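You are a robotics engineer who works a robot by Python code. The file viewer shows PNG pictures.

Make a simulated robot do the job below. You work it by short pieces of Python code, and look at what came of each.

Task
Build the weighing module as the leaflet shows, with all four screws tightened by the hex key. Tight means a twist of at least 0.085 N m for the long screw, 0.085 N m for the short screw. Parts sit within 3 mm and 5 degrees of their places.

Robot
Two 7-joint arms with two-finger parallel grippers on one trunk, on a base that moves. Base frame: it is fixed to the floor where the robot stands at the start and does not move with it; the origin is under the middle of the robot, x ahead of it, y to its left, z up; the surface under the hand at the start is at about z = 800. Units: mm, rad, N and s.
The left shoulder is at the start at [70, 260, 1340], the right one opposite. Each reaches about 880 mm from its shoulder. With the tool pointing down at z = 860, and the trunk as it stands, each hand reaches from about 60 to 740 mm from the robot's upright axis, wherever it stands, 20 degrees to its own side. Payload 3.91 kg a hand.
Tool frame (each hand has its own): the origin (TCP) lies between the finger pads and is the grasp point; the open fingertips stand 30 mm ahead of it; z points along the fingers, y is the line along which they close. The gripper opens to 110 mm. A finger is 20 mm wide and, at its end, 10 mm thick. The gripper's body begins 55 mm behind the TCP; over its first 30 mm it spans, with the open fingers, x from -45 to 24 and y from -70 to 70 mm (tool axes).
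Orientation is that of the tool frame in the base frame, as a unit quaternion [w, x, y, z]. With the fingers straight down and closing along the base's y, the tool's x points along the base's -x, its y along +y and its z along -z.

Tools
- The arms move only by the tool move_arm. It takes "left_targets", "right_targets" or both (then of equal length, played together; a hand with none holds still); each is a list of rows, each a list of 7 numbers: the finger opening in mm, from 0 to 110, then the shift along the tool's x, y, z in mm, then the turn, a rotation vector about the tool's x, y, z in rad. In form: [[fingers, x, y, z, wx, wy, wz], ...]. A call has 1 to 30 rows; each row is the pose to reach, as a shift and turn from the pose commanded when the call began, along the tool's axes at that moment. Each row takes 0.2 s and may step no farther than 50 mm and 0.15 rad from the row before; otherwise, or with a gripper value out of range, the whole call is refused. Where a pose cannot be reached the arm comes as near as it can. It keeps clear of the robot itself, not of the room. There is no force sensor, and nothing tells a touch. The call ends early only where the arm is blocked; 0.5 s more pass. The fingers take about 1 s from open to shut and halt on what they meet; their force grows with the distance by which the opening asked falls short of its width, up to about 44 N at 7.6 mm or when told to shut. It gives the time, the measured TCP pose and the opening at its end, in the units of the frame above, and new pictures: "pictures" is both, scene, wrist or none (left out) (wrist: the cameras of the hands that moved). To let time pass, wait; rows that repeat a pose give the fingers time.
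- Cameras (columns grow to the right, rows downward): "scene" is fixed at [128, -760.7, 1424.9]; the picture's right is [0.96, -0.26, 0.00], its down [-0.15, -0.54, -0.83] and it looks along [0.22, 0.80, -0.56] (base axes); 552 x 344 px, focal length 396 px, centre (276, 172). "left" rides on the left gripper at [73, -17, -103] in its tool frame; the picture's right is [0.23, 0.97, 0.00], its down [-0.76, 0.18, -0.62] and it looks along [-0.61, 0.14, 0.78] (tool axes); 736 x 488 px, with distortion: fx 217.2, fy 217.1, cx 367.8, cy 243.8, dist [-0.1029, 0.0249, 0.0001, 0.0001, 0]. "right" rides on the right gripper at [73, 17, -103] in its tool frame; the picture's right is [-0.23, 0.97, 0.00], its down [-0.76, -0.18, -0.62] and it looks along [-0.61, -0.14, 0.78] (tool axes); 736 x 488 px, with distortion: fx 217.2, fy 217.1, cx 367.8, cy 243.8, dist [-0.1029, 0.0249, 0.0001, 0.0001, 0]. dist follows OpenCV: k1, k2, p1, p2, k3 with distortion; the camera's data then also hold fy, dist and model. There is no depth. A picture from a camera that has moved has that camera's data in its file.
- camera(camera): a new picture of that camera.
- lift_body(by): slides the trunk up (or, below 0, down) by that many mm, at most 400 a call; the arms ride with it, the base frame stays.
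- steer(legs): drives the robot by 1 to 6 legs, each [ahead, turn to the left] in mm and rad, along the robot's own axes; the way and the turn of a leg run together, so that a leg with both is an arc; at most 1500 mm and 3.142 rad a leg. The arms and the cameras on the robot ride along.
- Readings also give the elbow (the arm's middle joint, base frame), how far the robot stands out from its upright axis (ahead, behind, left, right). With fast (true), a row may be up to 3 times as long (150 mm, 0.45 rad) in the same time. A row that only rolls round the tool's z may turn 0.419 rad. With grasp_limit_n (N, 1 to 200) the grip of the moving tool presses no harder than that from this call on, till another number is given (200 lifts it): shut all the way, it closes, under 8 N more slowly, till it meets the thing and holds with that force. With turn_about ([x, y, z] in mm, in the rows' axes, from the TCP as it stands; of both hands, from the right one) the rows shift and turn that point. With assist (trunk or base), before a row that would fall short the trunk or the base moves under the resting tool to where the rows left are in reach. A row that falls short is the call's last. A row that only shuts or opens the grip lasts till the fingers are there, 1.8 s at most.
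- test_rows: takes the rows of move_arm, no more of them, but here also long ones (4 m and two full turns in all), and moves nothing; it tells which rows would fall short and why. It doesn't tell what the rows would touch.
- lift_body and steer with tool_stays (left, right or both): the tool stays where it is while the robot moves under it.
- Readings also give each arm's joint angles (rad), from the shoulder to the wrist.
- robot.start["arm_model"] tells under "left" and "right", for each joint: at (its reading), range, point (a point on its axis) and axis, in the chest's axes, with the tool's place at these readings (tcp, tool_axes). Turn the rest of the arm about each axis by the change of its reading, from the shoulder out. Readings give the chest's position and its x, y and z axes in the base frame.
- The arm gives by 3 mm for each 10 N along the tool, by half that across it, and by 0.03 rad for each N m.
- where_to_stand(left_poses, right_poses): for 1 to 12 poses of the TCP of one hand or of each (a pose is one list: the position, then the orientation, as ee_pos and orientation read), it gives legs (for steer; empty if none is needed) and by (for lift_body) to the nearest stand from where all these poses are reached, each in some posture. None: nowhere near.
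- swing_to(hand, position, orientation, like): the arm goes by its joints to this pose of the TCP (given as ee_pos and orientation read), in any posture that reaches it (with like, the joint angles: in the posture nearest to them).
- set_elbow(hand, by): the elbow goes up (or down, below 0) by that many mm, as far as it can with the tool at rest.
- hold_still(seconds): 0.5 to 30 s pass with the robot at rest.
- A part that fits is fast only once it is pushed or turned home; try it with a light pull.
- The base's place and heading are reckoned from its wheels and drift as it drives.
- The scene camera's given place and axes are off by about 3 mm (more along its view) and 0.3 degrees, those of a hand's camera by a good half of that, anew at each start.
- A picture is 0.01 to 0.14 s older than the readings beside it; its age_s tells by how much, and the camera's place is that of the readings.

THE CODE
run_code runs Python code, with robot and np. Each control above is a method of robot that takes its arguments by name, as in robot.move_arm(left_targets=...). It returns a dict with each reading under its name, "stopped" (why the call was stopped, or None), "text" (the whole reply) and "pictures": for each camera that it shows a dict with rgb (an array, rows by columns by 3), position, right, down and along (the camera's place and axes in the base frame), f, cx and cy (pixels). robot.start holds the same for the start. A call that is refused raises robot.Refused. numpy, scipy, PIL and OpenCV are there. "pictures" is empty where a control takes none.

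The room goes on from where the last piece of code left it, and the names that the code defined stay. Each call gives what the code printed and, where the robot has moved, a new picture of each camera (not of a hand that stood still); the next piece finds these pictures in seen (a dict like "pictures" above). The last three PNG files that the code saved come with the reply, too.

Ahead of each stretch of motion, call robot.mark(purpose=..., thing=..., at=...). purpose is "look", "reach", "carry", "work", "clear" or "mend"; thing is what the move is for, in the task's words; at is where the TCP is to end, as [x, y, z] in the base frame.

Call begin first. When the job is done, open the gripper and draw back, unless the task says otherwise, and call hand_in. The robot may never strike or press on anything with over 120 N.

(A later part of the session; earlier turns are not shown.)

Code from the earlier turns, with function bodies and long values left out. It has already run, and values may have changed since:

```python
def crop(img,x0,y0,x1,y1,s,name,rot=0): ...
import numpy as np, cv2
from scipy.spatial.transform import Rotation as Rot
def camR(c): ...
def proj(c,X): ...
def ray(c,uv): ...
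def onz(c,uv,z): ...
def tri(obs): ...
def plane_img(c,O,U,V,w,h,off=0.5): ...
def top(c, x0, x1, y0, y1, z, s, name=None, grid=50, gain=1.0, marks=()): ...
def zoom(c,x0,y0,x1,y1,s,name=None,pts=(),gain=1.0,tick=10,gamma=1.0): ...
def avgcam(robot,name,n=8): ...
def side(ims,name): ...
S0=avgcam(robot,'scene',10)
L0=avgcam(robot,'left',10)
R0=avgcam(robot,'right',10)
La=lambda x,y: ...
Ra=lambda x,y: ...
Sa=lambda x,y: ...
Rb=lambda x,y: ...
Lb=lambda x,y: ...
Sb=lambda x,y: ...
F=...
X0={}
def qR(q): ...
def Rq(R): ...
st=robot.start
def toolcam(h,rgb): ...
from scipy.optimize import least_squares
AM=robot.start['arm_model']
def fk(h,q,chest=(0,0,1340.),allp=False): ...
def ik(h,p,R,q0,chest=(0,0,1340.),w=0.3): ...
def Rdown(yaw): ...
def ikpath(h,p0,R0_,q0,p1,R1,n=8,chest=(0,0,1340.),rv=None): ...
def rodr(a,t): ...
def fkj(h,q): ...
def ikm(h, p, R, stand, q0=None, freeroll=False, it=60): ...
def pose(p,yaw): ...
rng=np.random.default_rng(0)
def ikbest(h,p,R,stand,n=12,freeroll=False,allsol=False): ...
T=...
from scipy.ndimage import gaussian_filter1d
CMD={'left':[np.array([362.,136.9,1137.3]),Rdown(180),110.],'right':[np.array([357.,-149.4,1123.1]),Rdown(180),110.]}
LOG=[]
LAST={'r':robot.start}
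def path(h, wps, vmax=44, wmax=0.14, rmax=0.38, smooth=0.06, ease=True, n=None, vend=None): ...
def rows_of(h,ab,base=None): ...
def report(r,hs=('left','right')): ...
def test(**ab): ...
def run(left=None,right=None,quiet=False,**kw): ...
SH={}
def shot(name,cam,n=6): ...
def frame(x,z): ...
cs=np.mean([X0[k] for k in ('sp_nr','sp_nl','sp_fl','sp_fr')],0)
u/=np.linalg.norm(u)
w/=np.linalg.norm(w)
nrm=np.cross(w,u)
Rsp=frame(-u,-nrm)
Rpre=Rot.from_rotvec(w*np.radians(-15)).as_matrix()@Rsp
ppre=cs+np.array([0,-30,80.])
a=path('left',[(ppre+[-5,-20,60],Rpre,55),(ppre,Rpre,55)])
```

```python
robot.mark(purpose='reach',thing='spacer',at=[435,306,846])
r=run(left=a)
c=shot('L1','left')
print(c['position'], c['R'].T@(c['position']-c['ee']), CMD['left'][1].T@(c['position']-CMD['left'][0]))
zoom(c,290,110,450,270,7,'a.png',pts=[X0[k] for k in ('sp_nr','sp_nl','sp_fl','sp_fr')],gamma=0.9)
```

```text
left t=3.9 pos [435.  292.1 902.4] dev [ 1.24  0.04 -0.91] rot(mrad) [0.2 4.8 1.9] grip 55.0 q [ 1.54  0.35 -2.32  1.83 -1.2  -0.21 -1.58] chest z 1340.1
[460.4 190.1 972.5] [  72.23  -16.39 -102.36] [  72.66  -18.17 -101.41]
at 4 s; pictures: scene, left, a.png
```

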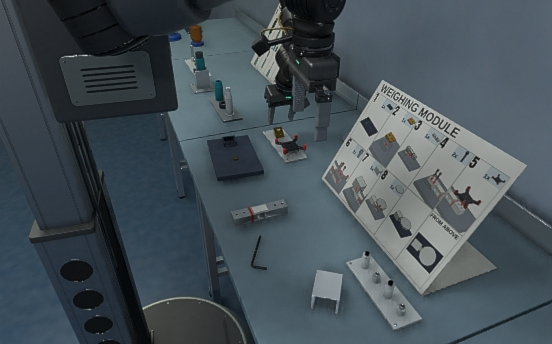

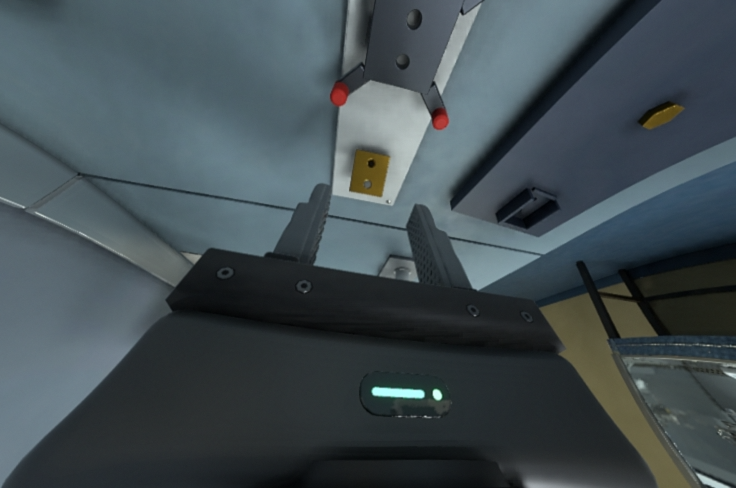

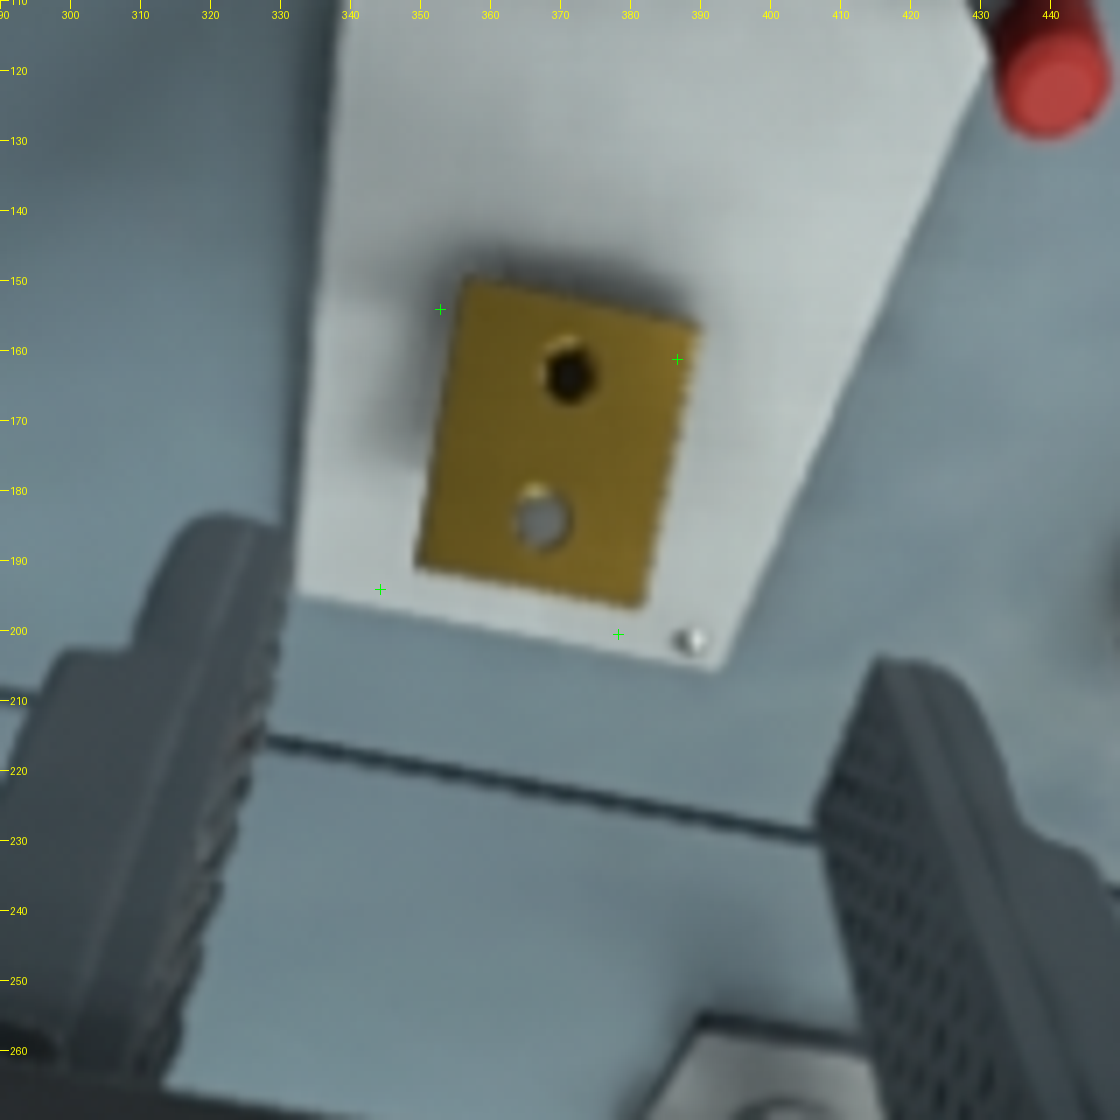

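```python
c=SH['L1']
zoom(c,440,160,580,250,9,'a.png',gamma=0.6,gain=1.3)
zoom(c,320,0,500,140,7,'b.png',gamma=0.8,gain=1.1)
zoom(c,620,80,700,140,10,'c.png',gamma=0.8,gain=1.1)
```

```text
at 4 s; pictures: a.png, b.png, c.png
```

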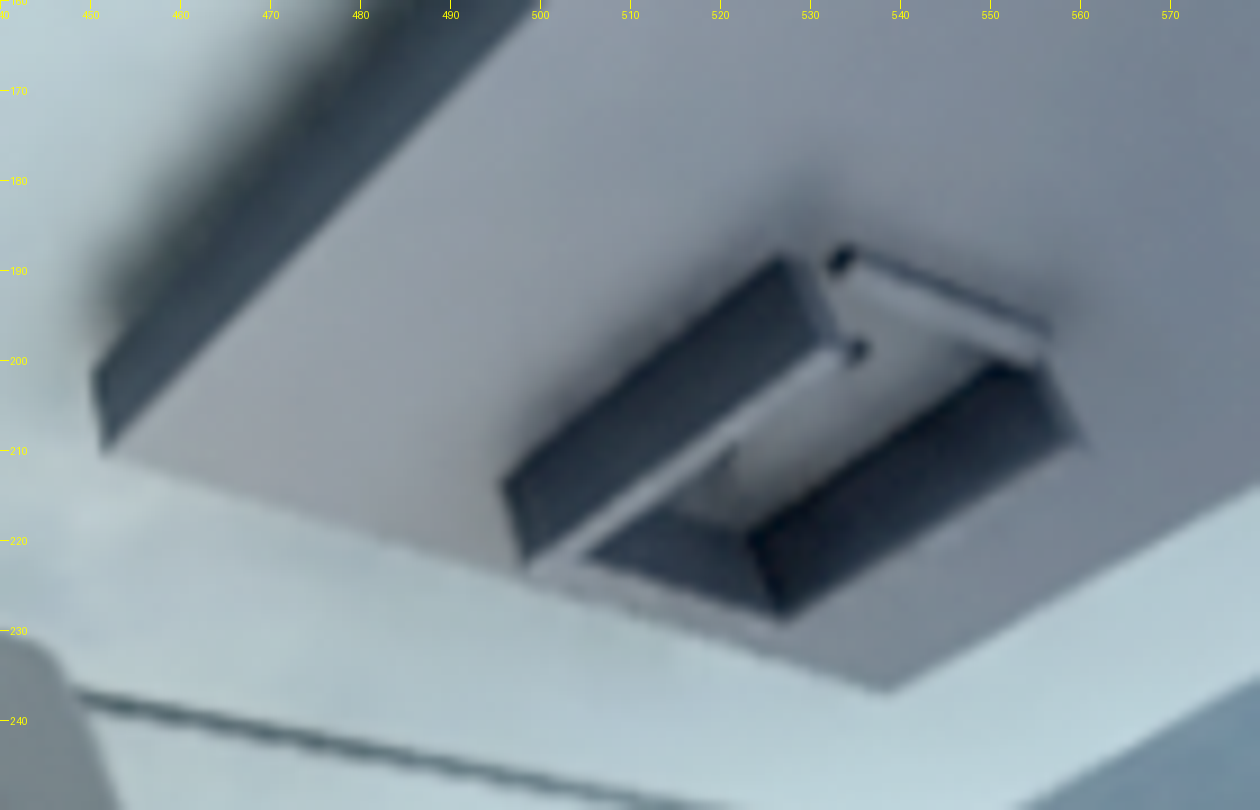

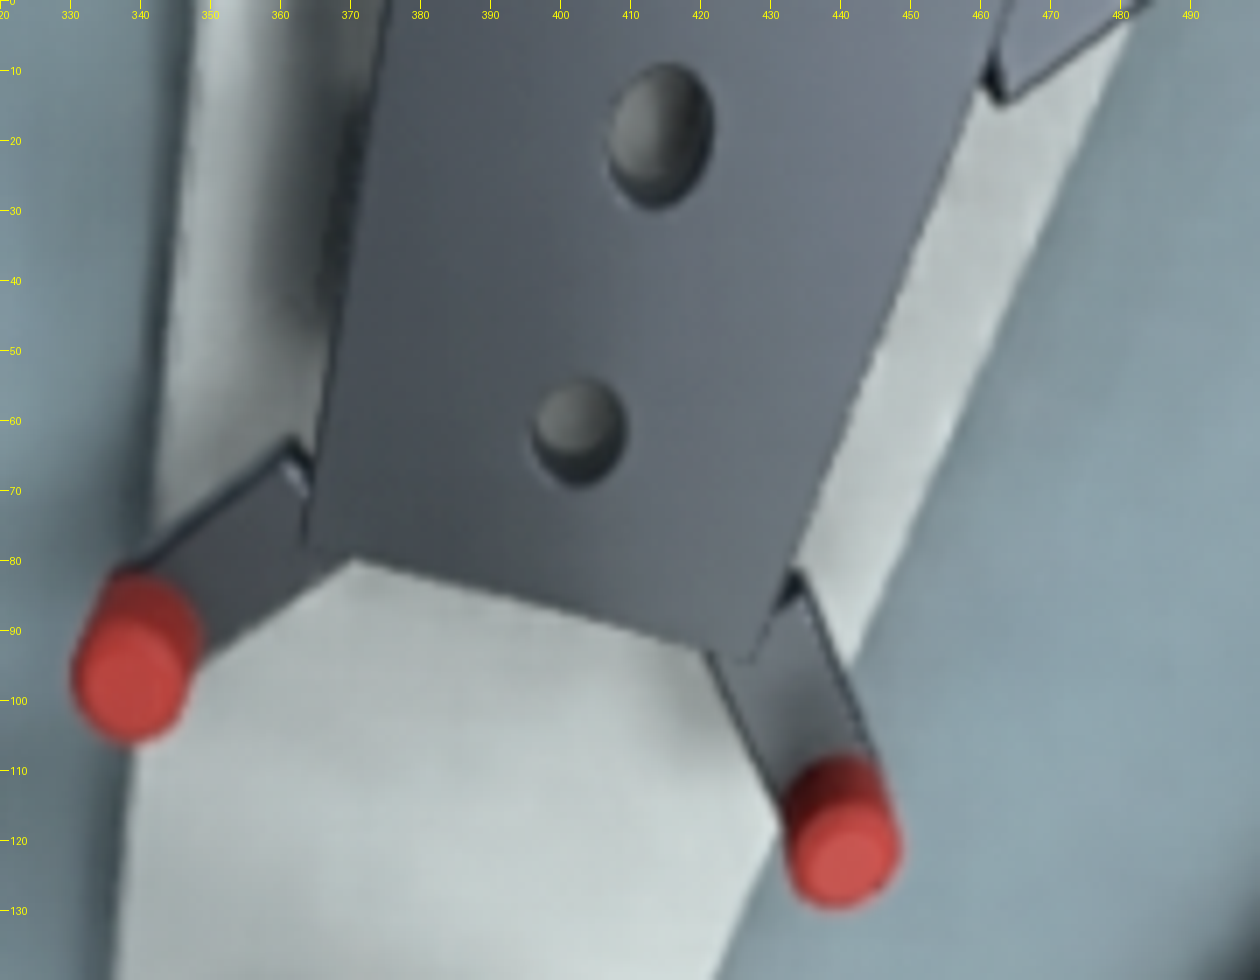

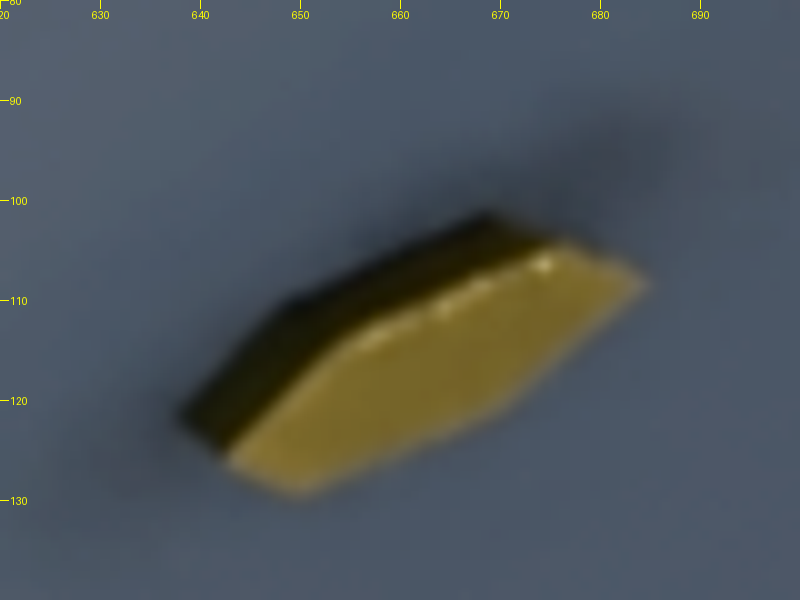

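```python
from scipy.sparse import lil_matrix
OBS={}
nm_of={id(L0):'L0',id(R0):'R0',id(S0):'S0'}
for k,o in F.items():
    for c_,uv in o: OBS[(nm_of[id(c_)],k)]=uv
for k in [('L0','pk_fl'),('S0','pk_fl'),('L0','sp_h1'),('R0','sp_h1'),('L0','sp_h2'),('R0','sp_h2'),('S0','sp_h2'),('L0','spi_h1'),('L0','spi_h2')]: OBS.pop(k)
def add(sh,x0,y0,s,**kw):
    for k,(x,y) in kw.items(): OBS[(sh,k)]=(x0+x/s,y0+y/s)
add('L1',290,110,7,sp_fr=(463,274),sp_nr=(703,325),sp_nl=(646,610),sp_fl=(413,569),plate_fl=(298,594),plate_nl=(722,672),sp_h1=(568,370),sp_h2=(542,517))
add('L1',440,160,9,base_fl=(103,455),base_nl=(888,694),pk_fl=(525,572))
add('L1',320,0,7,spi_h1=(661,136),spi_h2=(578,431),pad_fl=(129,680),pad_nl=(842,858))
add('L1',620,80,10,stop=(440,372))
add('L0',355,5,6,sp_h1=(529,1088),sp_h2=(573,1111),pk_h1=(697,553),pk_h2=(754,572))
add('R0',490,0,6,sp_h1=(846,728),sp_h2=(953,716))
# finger corners: (shot, sx, sy): uv
FOBS={('L0',1,-1):(289,177.5),('L0',-1,-1):(289,204.5),('L0',1,1):(451.7,212),('L0',-1,1):(440.3,233.3),
      ('L1',1,1):(415.3,203.7),('L1',-1,1):(405.8,226),('L1',1,-1):(331.5,185.5),
      ('R0',-1,-1):(297.7,236.5),('R0',1,1):(450.2,182),('R0',-1,1):(450.5,208.5)}
NOM={h:toolcam(h,None) for h in ('left','right')}
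for h,s in (('left',-1),('right',1)): NOM[h]['position']=np.array([72.6,16.8*s,-103.0])
def toolmeas(c):
    n=NOM[c['h']]; R2=camR(c).T@camR(n); U,_,V=np.linalg.svd(R2); R2=U@V
    R=Rot.from_matrix([c['R'],R2]).mean().as_matrix(); p2=c['position']-R@n['position']
    return (c['ee']+p2)/2,R
def mkcam(base,pos,Rc):
    d=dict(base); d['position']=pos; d['right'],d['down'],d['along']=Rc; return d
def mount(h,m):
    n=NOM[h]; return mkcam(n,n['position']+m[:3],camR(n)@rv2R(m[3:]*1e-3).T)
def rv2R(v):
    t=np.linalg.norm(v); return np.eye(3) if t<1e-12 else rodr(v/t,t)
def worldcam(tc,p,R,rgb=None):
    d=mkcam(tc,p+R@tc['position'],camR(tc)@R.T); d['rgb']=rgb; d['tp']=p; d['tR']=R; return d
BA={'m':{'left':np.zeros(6),'right':np.zeros(6),'scene':np.zeros(6)},'d':{},'X':{},'fin':np.array([10,2,30.]),'ep':{}}
PRI={}  # name -> (value, sigma) priors on points
EXTRA=[] # functions of X dict giving residuals
def epochT(e,v):
    return rodr([0,0,1],v[2]*1e-3),np.array([v[0],v[1],0])
def cam(nm,B=None):
    B=B or BA; c=SH[nm]
    if 'h' not in c:
        m=B['m']['scene']; d=mkcam(c,c['position']+m[:3],camR(c)@rv2R(m[3:]*1e-3).T); return d
    if 'tm' not in c: c['tm']=toolmeas(c)
    p,R=c['tm']; d=B['d'].get(nm,np.zeros(6)); p=p+d[:3]; R=rv2R(d[3:]*1e-3)@R
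    e=c.get('ep',0)
    if e in B['ep']:
        Re,te=epochT(e,B['ep'][e]); p=Re@p+te; R=Re@R
    return worldcam(mount(c['h'],B['m'][c['h']]),p,R,c['rgb'])
def bundle(sp=0.45,sr=1.5,verbose=True):
    from collections import Counter
    cnt=Counter(k[1] for k in OBS); names=[k for k in cnt if cnt[k]>=2 or k in PRI]
    shots=sorted({k[0] for k in OBS}|{k[0] for k in FOBS}); hs=[s for s in shots if 'h' in SH[s]]
    eps=sorted({SH[s].get('ep',0) for s in hs}-{0})
    for k in names:
        if k not in BA['X']:
            o=[(cam(s),uv) for (s,n),uv in OBS.items() if n==k]
            BA['X'][k]=tri(o)[0] if len(o)>1 else onz(o[0][0],o[0][1],PRI[k][0][2])
    x0=np.r_[BA['m']['left'],BA['m']['right'],BA['m']['scene'],BA['fin'],np.ravel([BA['ep'].get(e,np.zeros(3)) for e in eps]),np.ravel([BA['d'].get(s,np.zeros(6)) for s in hs]),np.ravel([BA['X'][k] for k in names])]
    per={s:[(names.index(n),uv) for (s_,n),uv in OBS.items() if s_==s and n in names] for s in shots}
    def unpack(x):
        B={'m':{'left':x[:6],'right':x[6:12],'scene':x[12:18]},'fin':x[18:21]}; i=21
        B['ep']={e:x[i+3*j:i+3*j+3] for j,e in enumerate(eps)}; i+=3*len(eps)
        B['d']={s:x[i+6*j:i+6*j+6] for j,s in enumerate(hs)}; i+=6*len(hs)
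        B['XA']=x[i:].reshape(-1,3); B['X']=dict(zip(names,B['XA'])); return B
    def res(x,show=False):
        B=unpack(x); out=[]
        for s in shots:
            if per[s]:
                e=proj(cam(s,B),B['XA'][[i for i,_ in per[s]]])-np.array([uv for _,uv in per[s]])
                out.append((e/0.35/(1+(np.linalg.norm(e,axis=1,keepdims=True)/0.8)**2)**0.25).ravel())
                if show:
                    print(s,'rms %.2f'%np.sqrt((e**2).mean()),[(names[i],ee.round(1).tolist()) for (i,_),ee in zip(per[s],e) if np.linalg.norm(ee)>0.9])
        mt={h:mount(h,B['m'][h]) for h in NOM}; fe=[]
        for (s,sx,sy),uv in FOBS.items():
            c=SH[s]; e=proj(mt[c['h']],[sx*B['fin'][0],sy*(c['g']/2+B['fin'][1]),B['fin'][2]])-uv; out.append(e/0.5); fe.append(e)
        if show: print('fingers',np.round(fe,1).tolist())
        for h in NOM: out.append(B['m'][h]/[1.7,1.7,1.7,3,3,3])
        out.append(B['m']['scene']/[3.5,4,3.5,5,5,5]); out.append((B['fin']-[10,2,30])/[1,2,0.5])
        for e in eps: out.append(B['ep'][e]/[10,10,30])
        for s in hs: out.append(B['d'][s]/([sp]*3+[sr]*3))
        for k,(v,sg) in PRI.items():
            if k in B['X']: out.append((B['X'][k]-v)/sg)
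        for f in EXTRA: out.append(np.atleast_1d(f(B['X'])))
        return np.concatenate(out)
    s=least_squares(res,x0,method='lm' if len(x0)<400 else 'trf'); B=unpack(s.x)
    for k in ('m','fin','d','ep'): BA[k]=B[k]
    BA['X'].update(B['X'])
    if verbose:
        res(s.x,True); print(BA['m'],BA['fin'],BA['ep'])
    return s
s=bundle(); print(BA['d'])
X=BA['X']
for k in X: print(k,X[k].round(1),end='; ')
```

```text
L0 rms 0.15 []
L1 rms 0.10 []
R0 rms 0.22 [('S1', [-0.1, 1.3])]
S0 rms 0.20 []
fingers [[-0.0, -0.2], [-0.5, -0.9], [-0.1, -0.1], [-0.0, 0.2], [-0.1, -0.0], [0.2, 0.5], [0.2, 0.3], [0.6, 0.7], [-0.1, -0.2], [-0.2, -0.6]]
{'left': array([-1.55, -1.68,  0.95,  1.73, -2.39,  0.97]), 'right': array([0.36, 0.68, 2.8 , 2.27, 1.98, 0.52]), 'scene': array([ 1.38,  3.18, -1.76, -0.54, -0.01, -0.38])} [ 9.66  1.06 29.72] {}
{'L0': array([ 0.3 , -0.08,  0.13,  0.07, -0.63,  0.46]), 'L1': array([-0.32,  0.2 , -0.18,  0.05, -0.65,  0.04]), 'R0': array([-0.01, -0.15,  0.08, -0.17,  0.31, -1.29])}
base_nr [208.2 128.4 817.2]; base_nl [207.4 336.9 817.9]; base_fl [336.5 337.8 818.2]; base_fr [337.8 128.8 817.4]; base_fr_b [338.  129.4 803.6]; stop [272.5 202.6 823.9]; pk_nl [254.6 315.8 834.4]; plate_nr [412.9 168.1 806.7]; plate_nl [392.2 365.6 808.2]; plate_fr [482.9 177.  807.2]; plate_fl [460.3 372.1 809.6]; sp_nr [420.5 303.1 812.3]; sp_nl [417.2 330.  835.2]; sp_fl [447.2 334.1 835. ]; sp_fr [450.1 306.6 812.2]; spi_h1 [443.7 212.8 830.2]; spi_h2 [441.9 230.6 830.3]; pad_nr [414.2 186.  839.6]; pad_nl [407.5 250.7 837.4]; pad_fl [470.9 256.8 838.3]; pad_fr [477.1 192.7 838.5]; lc_h1 [229.7 -43.7 822.5]; lc_h2 [247.7 -41.6 822. ]; lc_h3 [326.  -33.6 822.2]; lc_h4 [344.  -31.7 821.9]; lc_nr [221.6 -59.6 822.1]; lc_nl [219.2 -29.9 823.2]; lc_fr [354.6 -45.6 821.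 ]; lc_fl [351.7 -15.6 821.4]; key_long [ 270.4 -109.8  803.1]; key_short [ 261.2 -207.2  802.7]; key_bend [ 233.7 -192.2  802.5]; cov_nl [ 345.7 -268.4  839.6]; cov_fl [ 389.4 -292.3  839.7]; cov_fr [ 359.7 -346.2  840.2]; cov_nr [ 316.4 -322.8  839.4]; rack_nl [ 423.1 -238.6  805.8]; rack_fl [ 481.8 -231.3  807. ]; rack_nr [ 441.3 -406.2  807.3]; rack_fr [ 499.8 -399.7  808. ]; L1 [ 455.2 -259.2  846.3]; L2 [ 463.7 -338.9  845.8]; S1 [ 459.6 -298.6  826.7]; S2 [ 467.9 -377.9  827. ]; sp_h1 [434.8 311.6 817.5]; sp_h2 [433.7 322.9 831.6];
at 4 s; pictures: none, as the robot has not moved
```

```python
def off(nm):
    c=cam(nm); cm=SH[nm]['cmd']; return c['tp']-cm[0], Rot.from_matrix(c['tR']@cm[1].T).as_rotvec()
def aim(nm,p,R):
    dp,dr=off(nm); return np.array(p,float)-dp, rv2R(-dr)@R
print(off('L1'),off('L0'),off('R0'))
cs=np.mean([X[k] for k in ('sp_nr','sp_nl','sp_fl','sp_fr')],0)
u=(X['sp_nl']+X['sp_fl']-X['sp_nr']-X['sp_fr']); u/=np.linalg.norm(u)
w=np.cross(u,[0,0,1]); w/=np.linalg.norm(w); nrm=np.cross(w,u); print(cs,u,w,nrm, X['sp_fl']+X['sp_fr']-X['sp_nl']-X['sp_nr'])
Rsp=frame(-u,-nrm)
pg,Rg=aim('L1',cs+nrm*(29.7-4.2),Rsp)
a=path('left',[(pg+nrm*22,Rg,44),(pg,Rg,44)],vmax=16,wmax=0.1)
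print(len(a),test(left=a)['text'])
r=run(left=a)
c=shot('L2','left')
zoom(cam('L2'),290,130,450,270,7,'a.png',pts=[X[k] for k in ('sp_nr','sp_nl','sp_fl','sp_fr')],gamma=0.8)
c=shot('S2','scene'); zoom(c,240,70,340,170,10,'b.png',gain=1.6,gamma=0.8)
```

```text
(array([ 0.68,  0.48, -1.35]), array([-0.,  0.,  0.])) (array([ 0.18, -0.43, -0.27]), array([-0.,  0.,  0.])) (array([ 0.64, -0.67,  0.22]), array([ 0.,  0., -0.]))
[433.78 318.45 823.67] [-0.09  0.76  0.64] [ 0.99  0.11 -0.  ] [ 0.07 -0.64  0.77] [59.67  7.66 -0.3 ]
7 every row is in reach
left t=5.8 pos [435.6 301.9 844.2] dev [ 0.64  0.15 -0.4 ] rot(mrad) [ 2.  -1.7  2.3] grip 44.2 q [ 1.35  0.09 -2.44  1.45 -1.37 -0.14 -1.52] chest z 1340.1
at 6 s; pictures: scene, left, a.png, b.png
```

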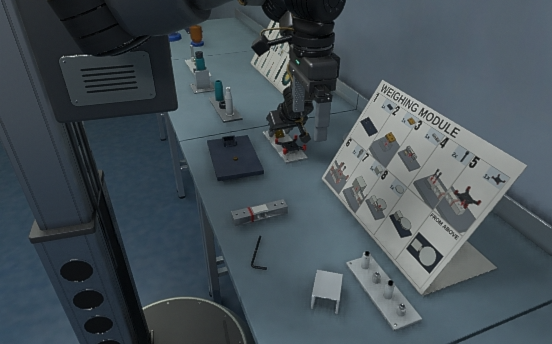

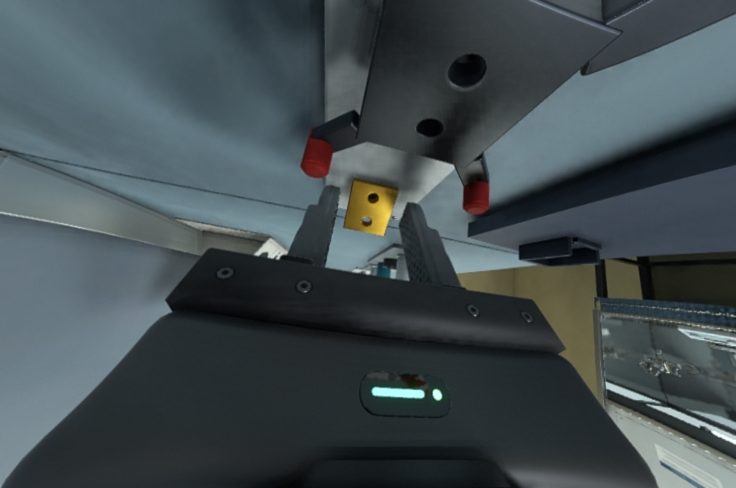

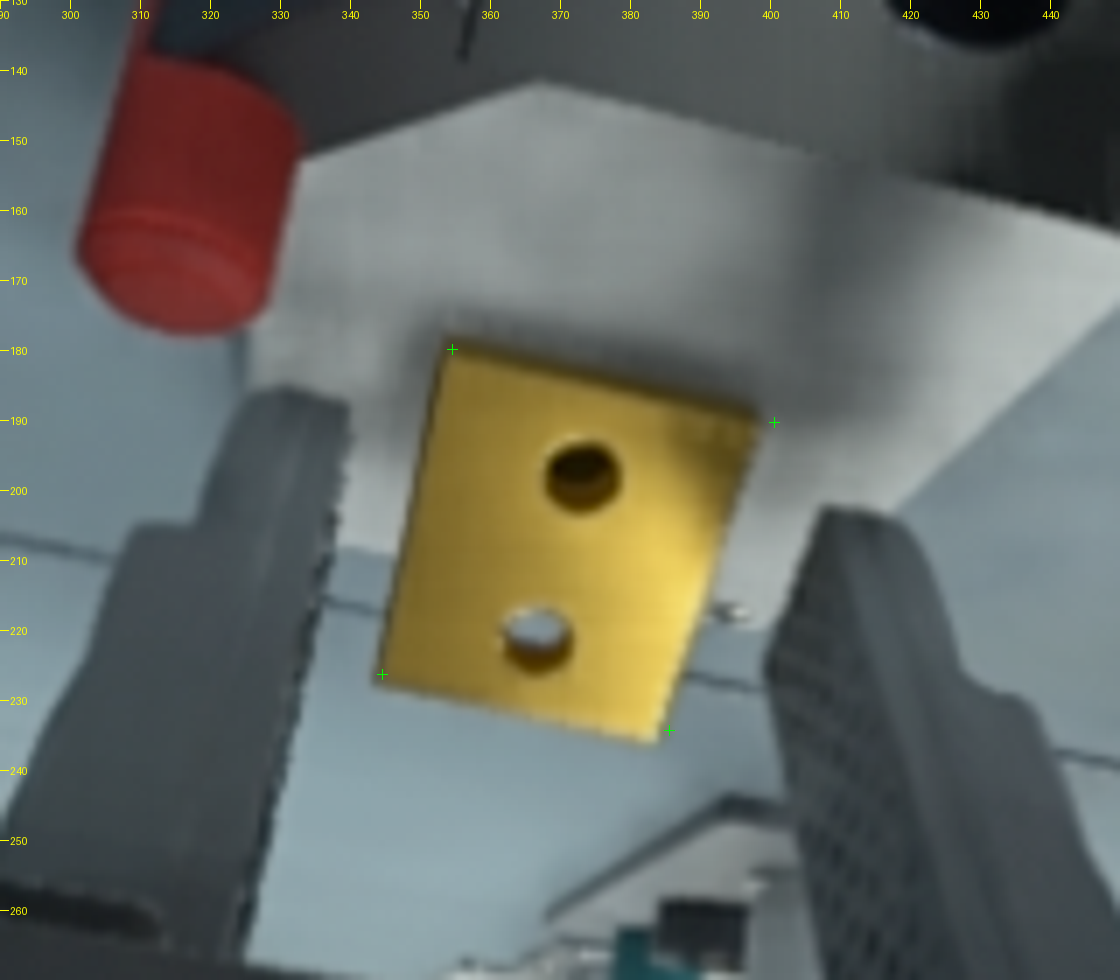

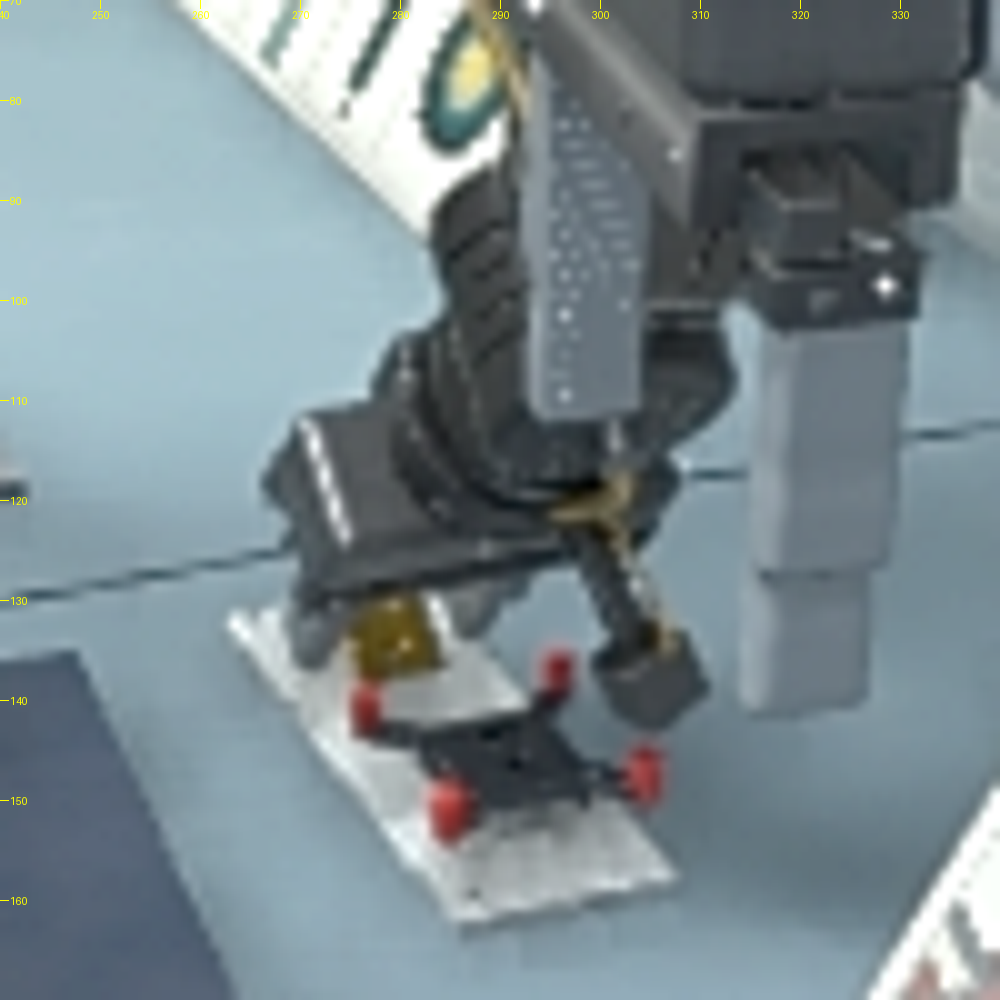

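```python
add('L2',290,130,7,sp_fr=(445,351),sp_nr=(759,424),sp_nl=(657,743),sp_fl=(375,682),sp_h1=(583,475),sp_h2=(538,640))
for k in [('L0','sp_h1'),('L0','sp_h2'),('R0','sp_h1'),('R0','sp_h2')]: OBS.pop(k)
FOBS.update({('L2',1,1):(290+825/7,130+506/7),('L2',-1,1):(290+762/7,130+665/7),('L2',1,-1):(290+350/7,130+403/7)})
OBS[('L2','spi_h1')]=(466.7,70.6); OBS[('L2','spi_h2')]=(430.2,127.8)
zoom(SH['L2'],410,40,620,280,6,'a.png',gamma=0.6,gain=1.2,pts=[(466.7,70.6),(430.2,127.8)])
s=bundle(); X=BA['X']
def intool(nm,P): c=cam(nm); return (np.asarray(P)-c['tp'])@c['tR']
for k in ('sp_nr','sp_nl','sp_fl','sp_fr','sp_h1','sp_h2'): print(k,intool('L2',X[k]))
print(off('L2'),BA['d'])
```

```text
L0 rms 0.17 []
L1 rms 0.15 []
L2 rms 0.18 []
R0 rms 0.23 [('S1', [-0.1, 1.4])]
S0 rms 0.20 []
fingers [[-0.1, -0.2], [-0.5, -0.9], [-0.0, -0.0], [0.0, 0.2], [-0.1, -0.0], [0.2, 0.5], [0.2, 0.4], [0.6, 0.8], [-0.1, -0.2], [-0.2, -0.7], [-0.1, -0.3], [0.1, 0.1], [-0.0, -0.0]]
{'left': array([-1.63, -1.67,  1.08,  1.65, -2.46,  0.97]), 'right': array([0.32, 0.62, 2.89, 1.75, 1.77, 0.92]), 'scene': array([ 1.2 ,  3.14, -2.15, -0.02, -0.1 , -0.9 ])} [ 9.62  1.01 29.66] {}
sp_nr [17.72 13.76 26.09]
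sp_nl [-17.72  13.98  24.35]
sp_fl [-17.82 -15.96  25.43]
sp_fr [ 17.97 -15.62  26.1 ]
sp_h1 [ 9.49 -1.07 25.07]
sp_h2 [-8.44 -1.13 24.19]
(array([ 0.04,  0.15, -0.7 ]), array([ 0., -0.,  0.])) {'L0': array([ 0.41, -0.07,  0.17,  0.27, -1.01, -0.02]), 'L1': array([-0.01,  0.26, -0.08,  0.4 , -0.77,  0.47]), 'L2': array([-0.46, -0.07, -0.14, -0.68, -0.11, -0.14]), 'R0': array([ 0.03, -0.16,  0.08,  0.  ,  0.24, -1.44])}
at 6 s; pictures: a.png
```

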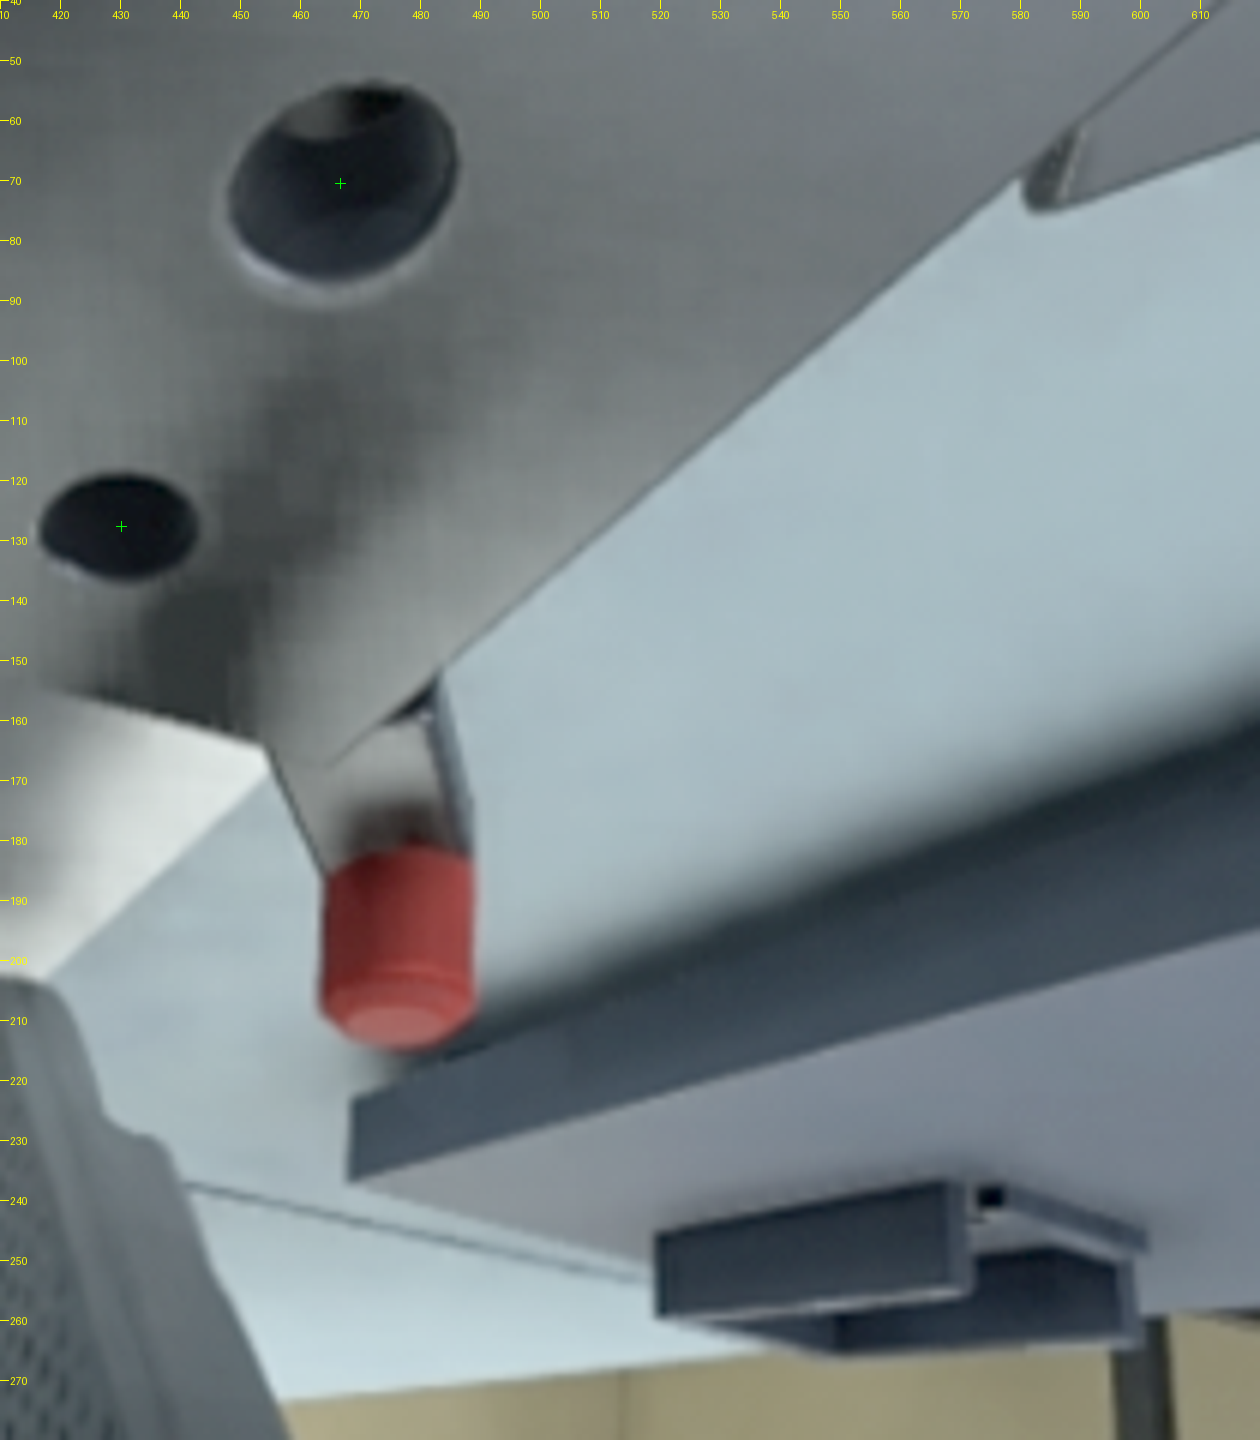

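```python
p,R,g=CMD['left']; p1=p+R@np.array([0,-1.0,-0.7])
r=run(left=[[p1,R,44],[p1,R,0]],grasp_limit_n=20)
c=shot('L3','left')
zoom(c,290,130,450,270,7,'a.png',gamma=0.8)
```

```text
left t=7.3 pos [435.4 300.7 844.3] dev [-0.6  -0.72 -0.84] rot(mrad) [ 2.  -1.7  2.3] grip 29.7 q [ 1.35  0.09 -2.44  1.45 -1.37 -0.13 -1.52] chest z 1340.1
at 7 s; pictures: scene, left, a.png
```

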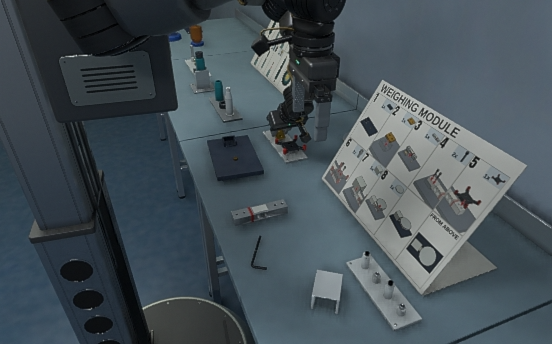

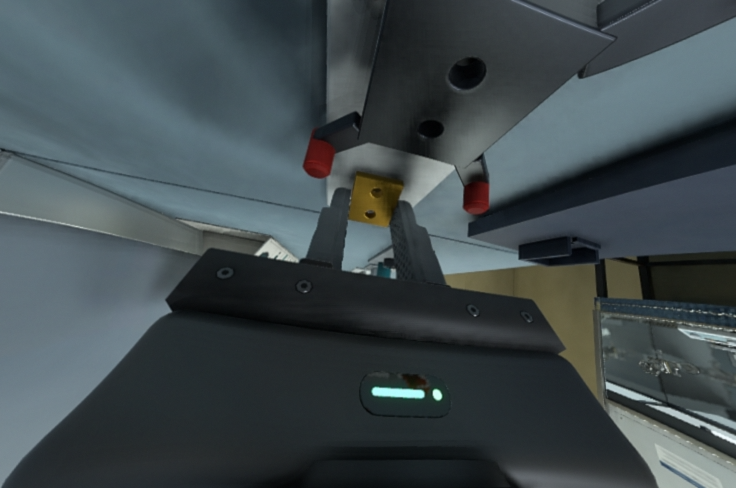

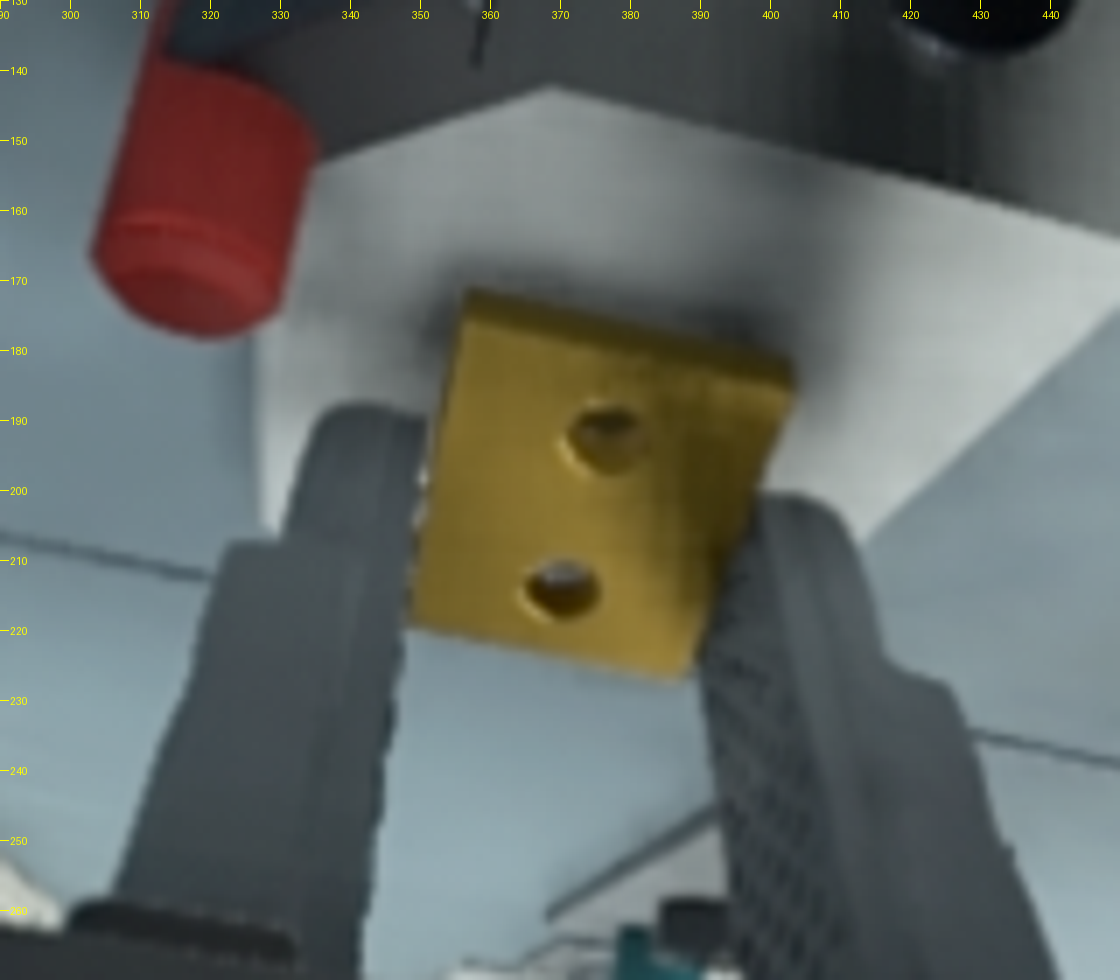

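```python
def tcam(nm):
    d=mount(SH[nm]['h'],BA['m'][SH[nm]['h']]); d['rgb']=SH[nm]['rgb']; return d
def pnp(c,model,uv,p0,R0_,prior=None):
    model=np.array(model,float); uv=np.array(uv,float)
    def f(x):
        e=(proj(c,model@(rv2R(x[3:])@R0_).T+x[:3])-uv).ravel()/0.3
        return np.r_[e,prior(x)] if prior else e
    s=least_squares(f,np.r_[p0,0,0,0]); 
    cov=np.linalg.inv(s.jac.T@s.jac)
    return s.x[:3],rv2R(s.x[3:])@R0_,s.x[3:],(s.fun[:uv.size]*0.3).reshape(-1,2),np.sqrt(np.diag(cov))
zz=lambda x0,y0,s,L:[(x0+x/s,y0+y/s) for x,y in L]
mod=[(18,-15,0),(18,15,0),(-18,15,0),(-18,-15,0),(9,0,0),(-9,0,0),(18,-15,4),(18,15,4)]
uv=zz(290,130,7,[(462,320),(797,394),(689,682),(406,622),(605,440),(560,591),(467,286),(795,358)])
o=pnp(tcam('L3'),mod,uv,[0,0,26],np.eye(3)); print(o[0],np.degrees(o[2]),o[3].round(1).tolist(),o[4][:3],np.degrees(o[4][3:]))
o=pnp(tcam('L3'),mod,uv,[0,0,26],np.eye(3),prior=lambda x:[x[1]/0.3,x[3]/0.02,x[5]/0.01]); print(o[0],np.degrees(o[2]),o[3].round(1).tolist(),o[4][:3],np.degrees(o[4][3:]))
print(np.array(mod)@o[1].T+o[0])
c3=cam('L3'); print((np.array(mod)@o[1].T+o[0])@c3['tR'].T+c3['tp'])
s3=shot('S3','scene'); side([zoom(SH['S2'],260,115,300,150,16,gain=1.6,gamma=0.8),zoom(s3,260,115,300,150,16,gain=1.6,gamma=0.8)],'a.png')
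```

```text
[ 4.83  0.43 26.35] [-2.09  9.33 -1.11] [[-0.3, -0.7], [0.1, -0.5], [-0.2, -0.1], [-0.4, 0.3], [0.3, -0.3], [0.7, -0.6], [-0.3, 0.8], [0.1, 1.1]] [0.29 0.11 0.59] [0.71 0.58 0.25]
[ 4.95  0.37 26.09] [-1.3   9.42 -0.83] [[-0.2, -0.7], [0.2, -0.5], [-0.3, -0.2], [-0.7, 0.3], [0.3, -0.3], [0.6, -0.6], [-0.3, 0.8], [0.1, 1.1]] [0.28 0.11 0.57] [0.59 0.56 0.22]
[[ 22.52 -14.92  23.5 ]
 [ 22.89  15.07  22.79]
 [-12.62  15.65  28.67]
 [-13.   -14.33  29.39]
 [ 13.83   0.22  24.62]
 [ -3.93   0.51  27.56]
 [ 23.17 -14.83  27.45]
 [ 23.55  15.16  26.73]]
[[450.87 300.39 811.56]
 [421.16 296.22 811.7 ]
 [416.94 326.95 829.97]
 [446.65 331.12 829.83]
 [434.96 305.99 816.2 ]
 [432.85 321.35 825.33]
 [450.57 302.4  808.11]
 [420.86 298.23 808.26]]
at 7 s; pictures: a.png
```

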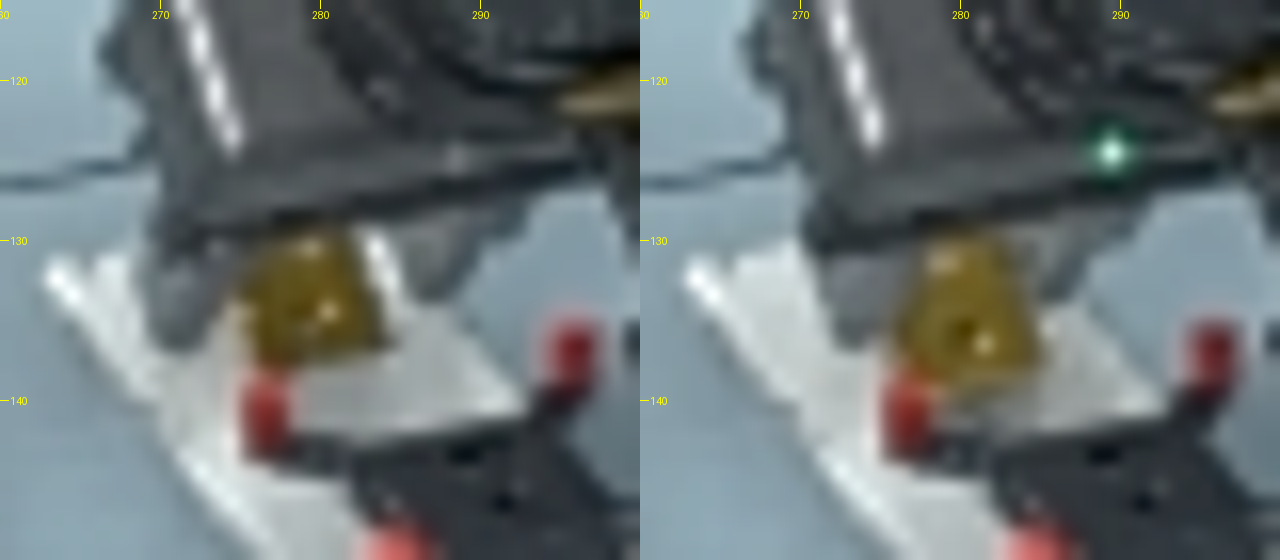

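```python
add('L1',440,160,9,pk_flb=(501,483),pk_fr=(820,345),pk_frb=(781,255),pk_inl=(783,627),pk_inr=(1072,437),base_flb=(92,372))
add('L2',410,40,6,pk_fl=(657,1317),pk_flb=(655,1234),pk_fr=(953,1292),pk_frb=(950,1180),pk_inl=(838,1357),pk_inr=(1122,1343),base_fl=(348,1182),base_flb=(352,1099))
FOBS.update({('L3',1,-1):(290+424/7,130+420/7)})
s=bundle(); X=BA['X']
for k in X:
    if k.startswith('pk') or k.startswith('base'): print(k,X[k].round(1))
for k in ('pk_h1','pk_h2'): print(k,onz(cam('L0'),OBS[('L0',k)],817.8))
```

```text
L0 rms 0.17 []
L1 rms 0.21 []
L2 rms 0.18 []
R0 rms 0.23 [('S1', [-0.1, 1.4])]
S0 rms 0.19 []
fingers [[-0.1, -0.1], [-0.5, -0.9], [-0.1, -0.0], [0.0, 0.2], [-0.1, 0.0], [0.2, 0.5], [0.1, 0.4], [0.6, 0.7], [-0.1, -0.2], [-0.2, -0.7], [-0.1, -0.2], [0.1, 0.1], [-0.1, 0.0], [0.3, -0.1]]
{'left': array([-1.56, -1.61,  1.08,  1.88, -2.62,  1.18]), 'right': array([0.37, 0.66, 2.85, 1.89, 1.69, 1.03]), 'scene': array([ 1.01,  3.3 , -2.05, -0.23, -0.33, -0.98])} [ 9.62  1.04 29.71] {}
base_nr [208.6 128.6 817.3]
base_nl [207.9 336.9 818. ]
base_fl [336.8 337.9 818. ]
base_fr [338.1 128.9 817.6]
base_fr_b [338.4 129.6 803.7]
pk_nl [255.1 315.7 834.6]
pk_fl [290.6 323.4 831.3]
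pk_flb [291.3 322.9 818.8]
pk_fr [294.2 281.  833.2]
pk_frb [291.5 282.3 818.5]
pk_inl [255.  319.2 831.7]
pk_inr [259.  280.9 833.3]
base_flb [336.  338.6 804.4]
pk_h1 [272.42 290.72 817.8 ]
pk_h2 [272.23 308.87 817.8 ]
at 7 s; pictures: none, as the robot has not moved
```

```python
p,R,g=CMD['left']
Rpl=Rdown(270.3)
ppl=np.array([272.3,304.0,832+30+22])
robot.mark(purpose='carry',thing='spacer',at=[272,304,863])
a=path('left',[(p+np.array([1,-8,25]),R,0),([400,295,905],Rot.from_rotvec(w*np.radians(-12)).as_matrix()@R,0),([290,303,900],Rpl,0),(ppl,Rpl,0)],vmax=25,wmax=0.1)
print(len(a),test(left=a)['text'])
r=run(left=a)
c=shot('L4','left')
zoom(cam('L4'),300,130,450,270,8,'a.png',gamma=0.7,gain=1.2)
```

```text
11 every row is in reach
left t=10.0 pos [270.4 302.5 883.9] dev [-1.9 -1.5 -0.1] rot(mrad) [0.  0.  3.3] grip 29.7 q [ 1.29  0.81 -2.19  2.33 -1.04 -0.69 -1.74] chest z 1337.5
at 10 s; pictures: scene, left, a.png
```

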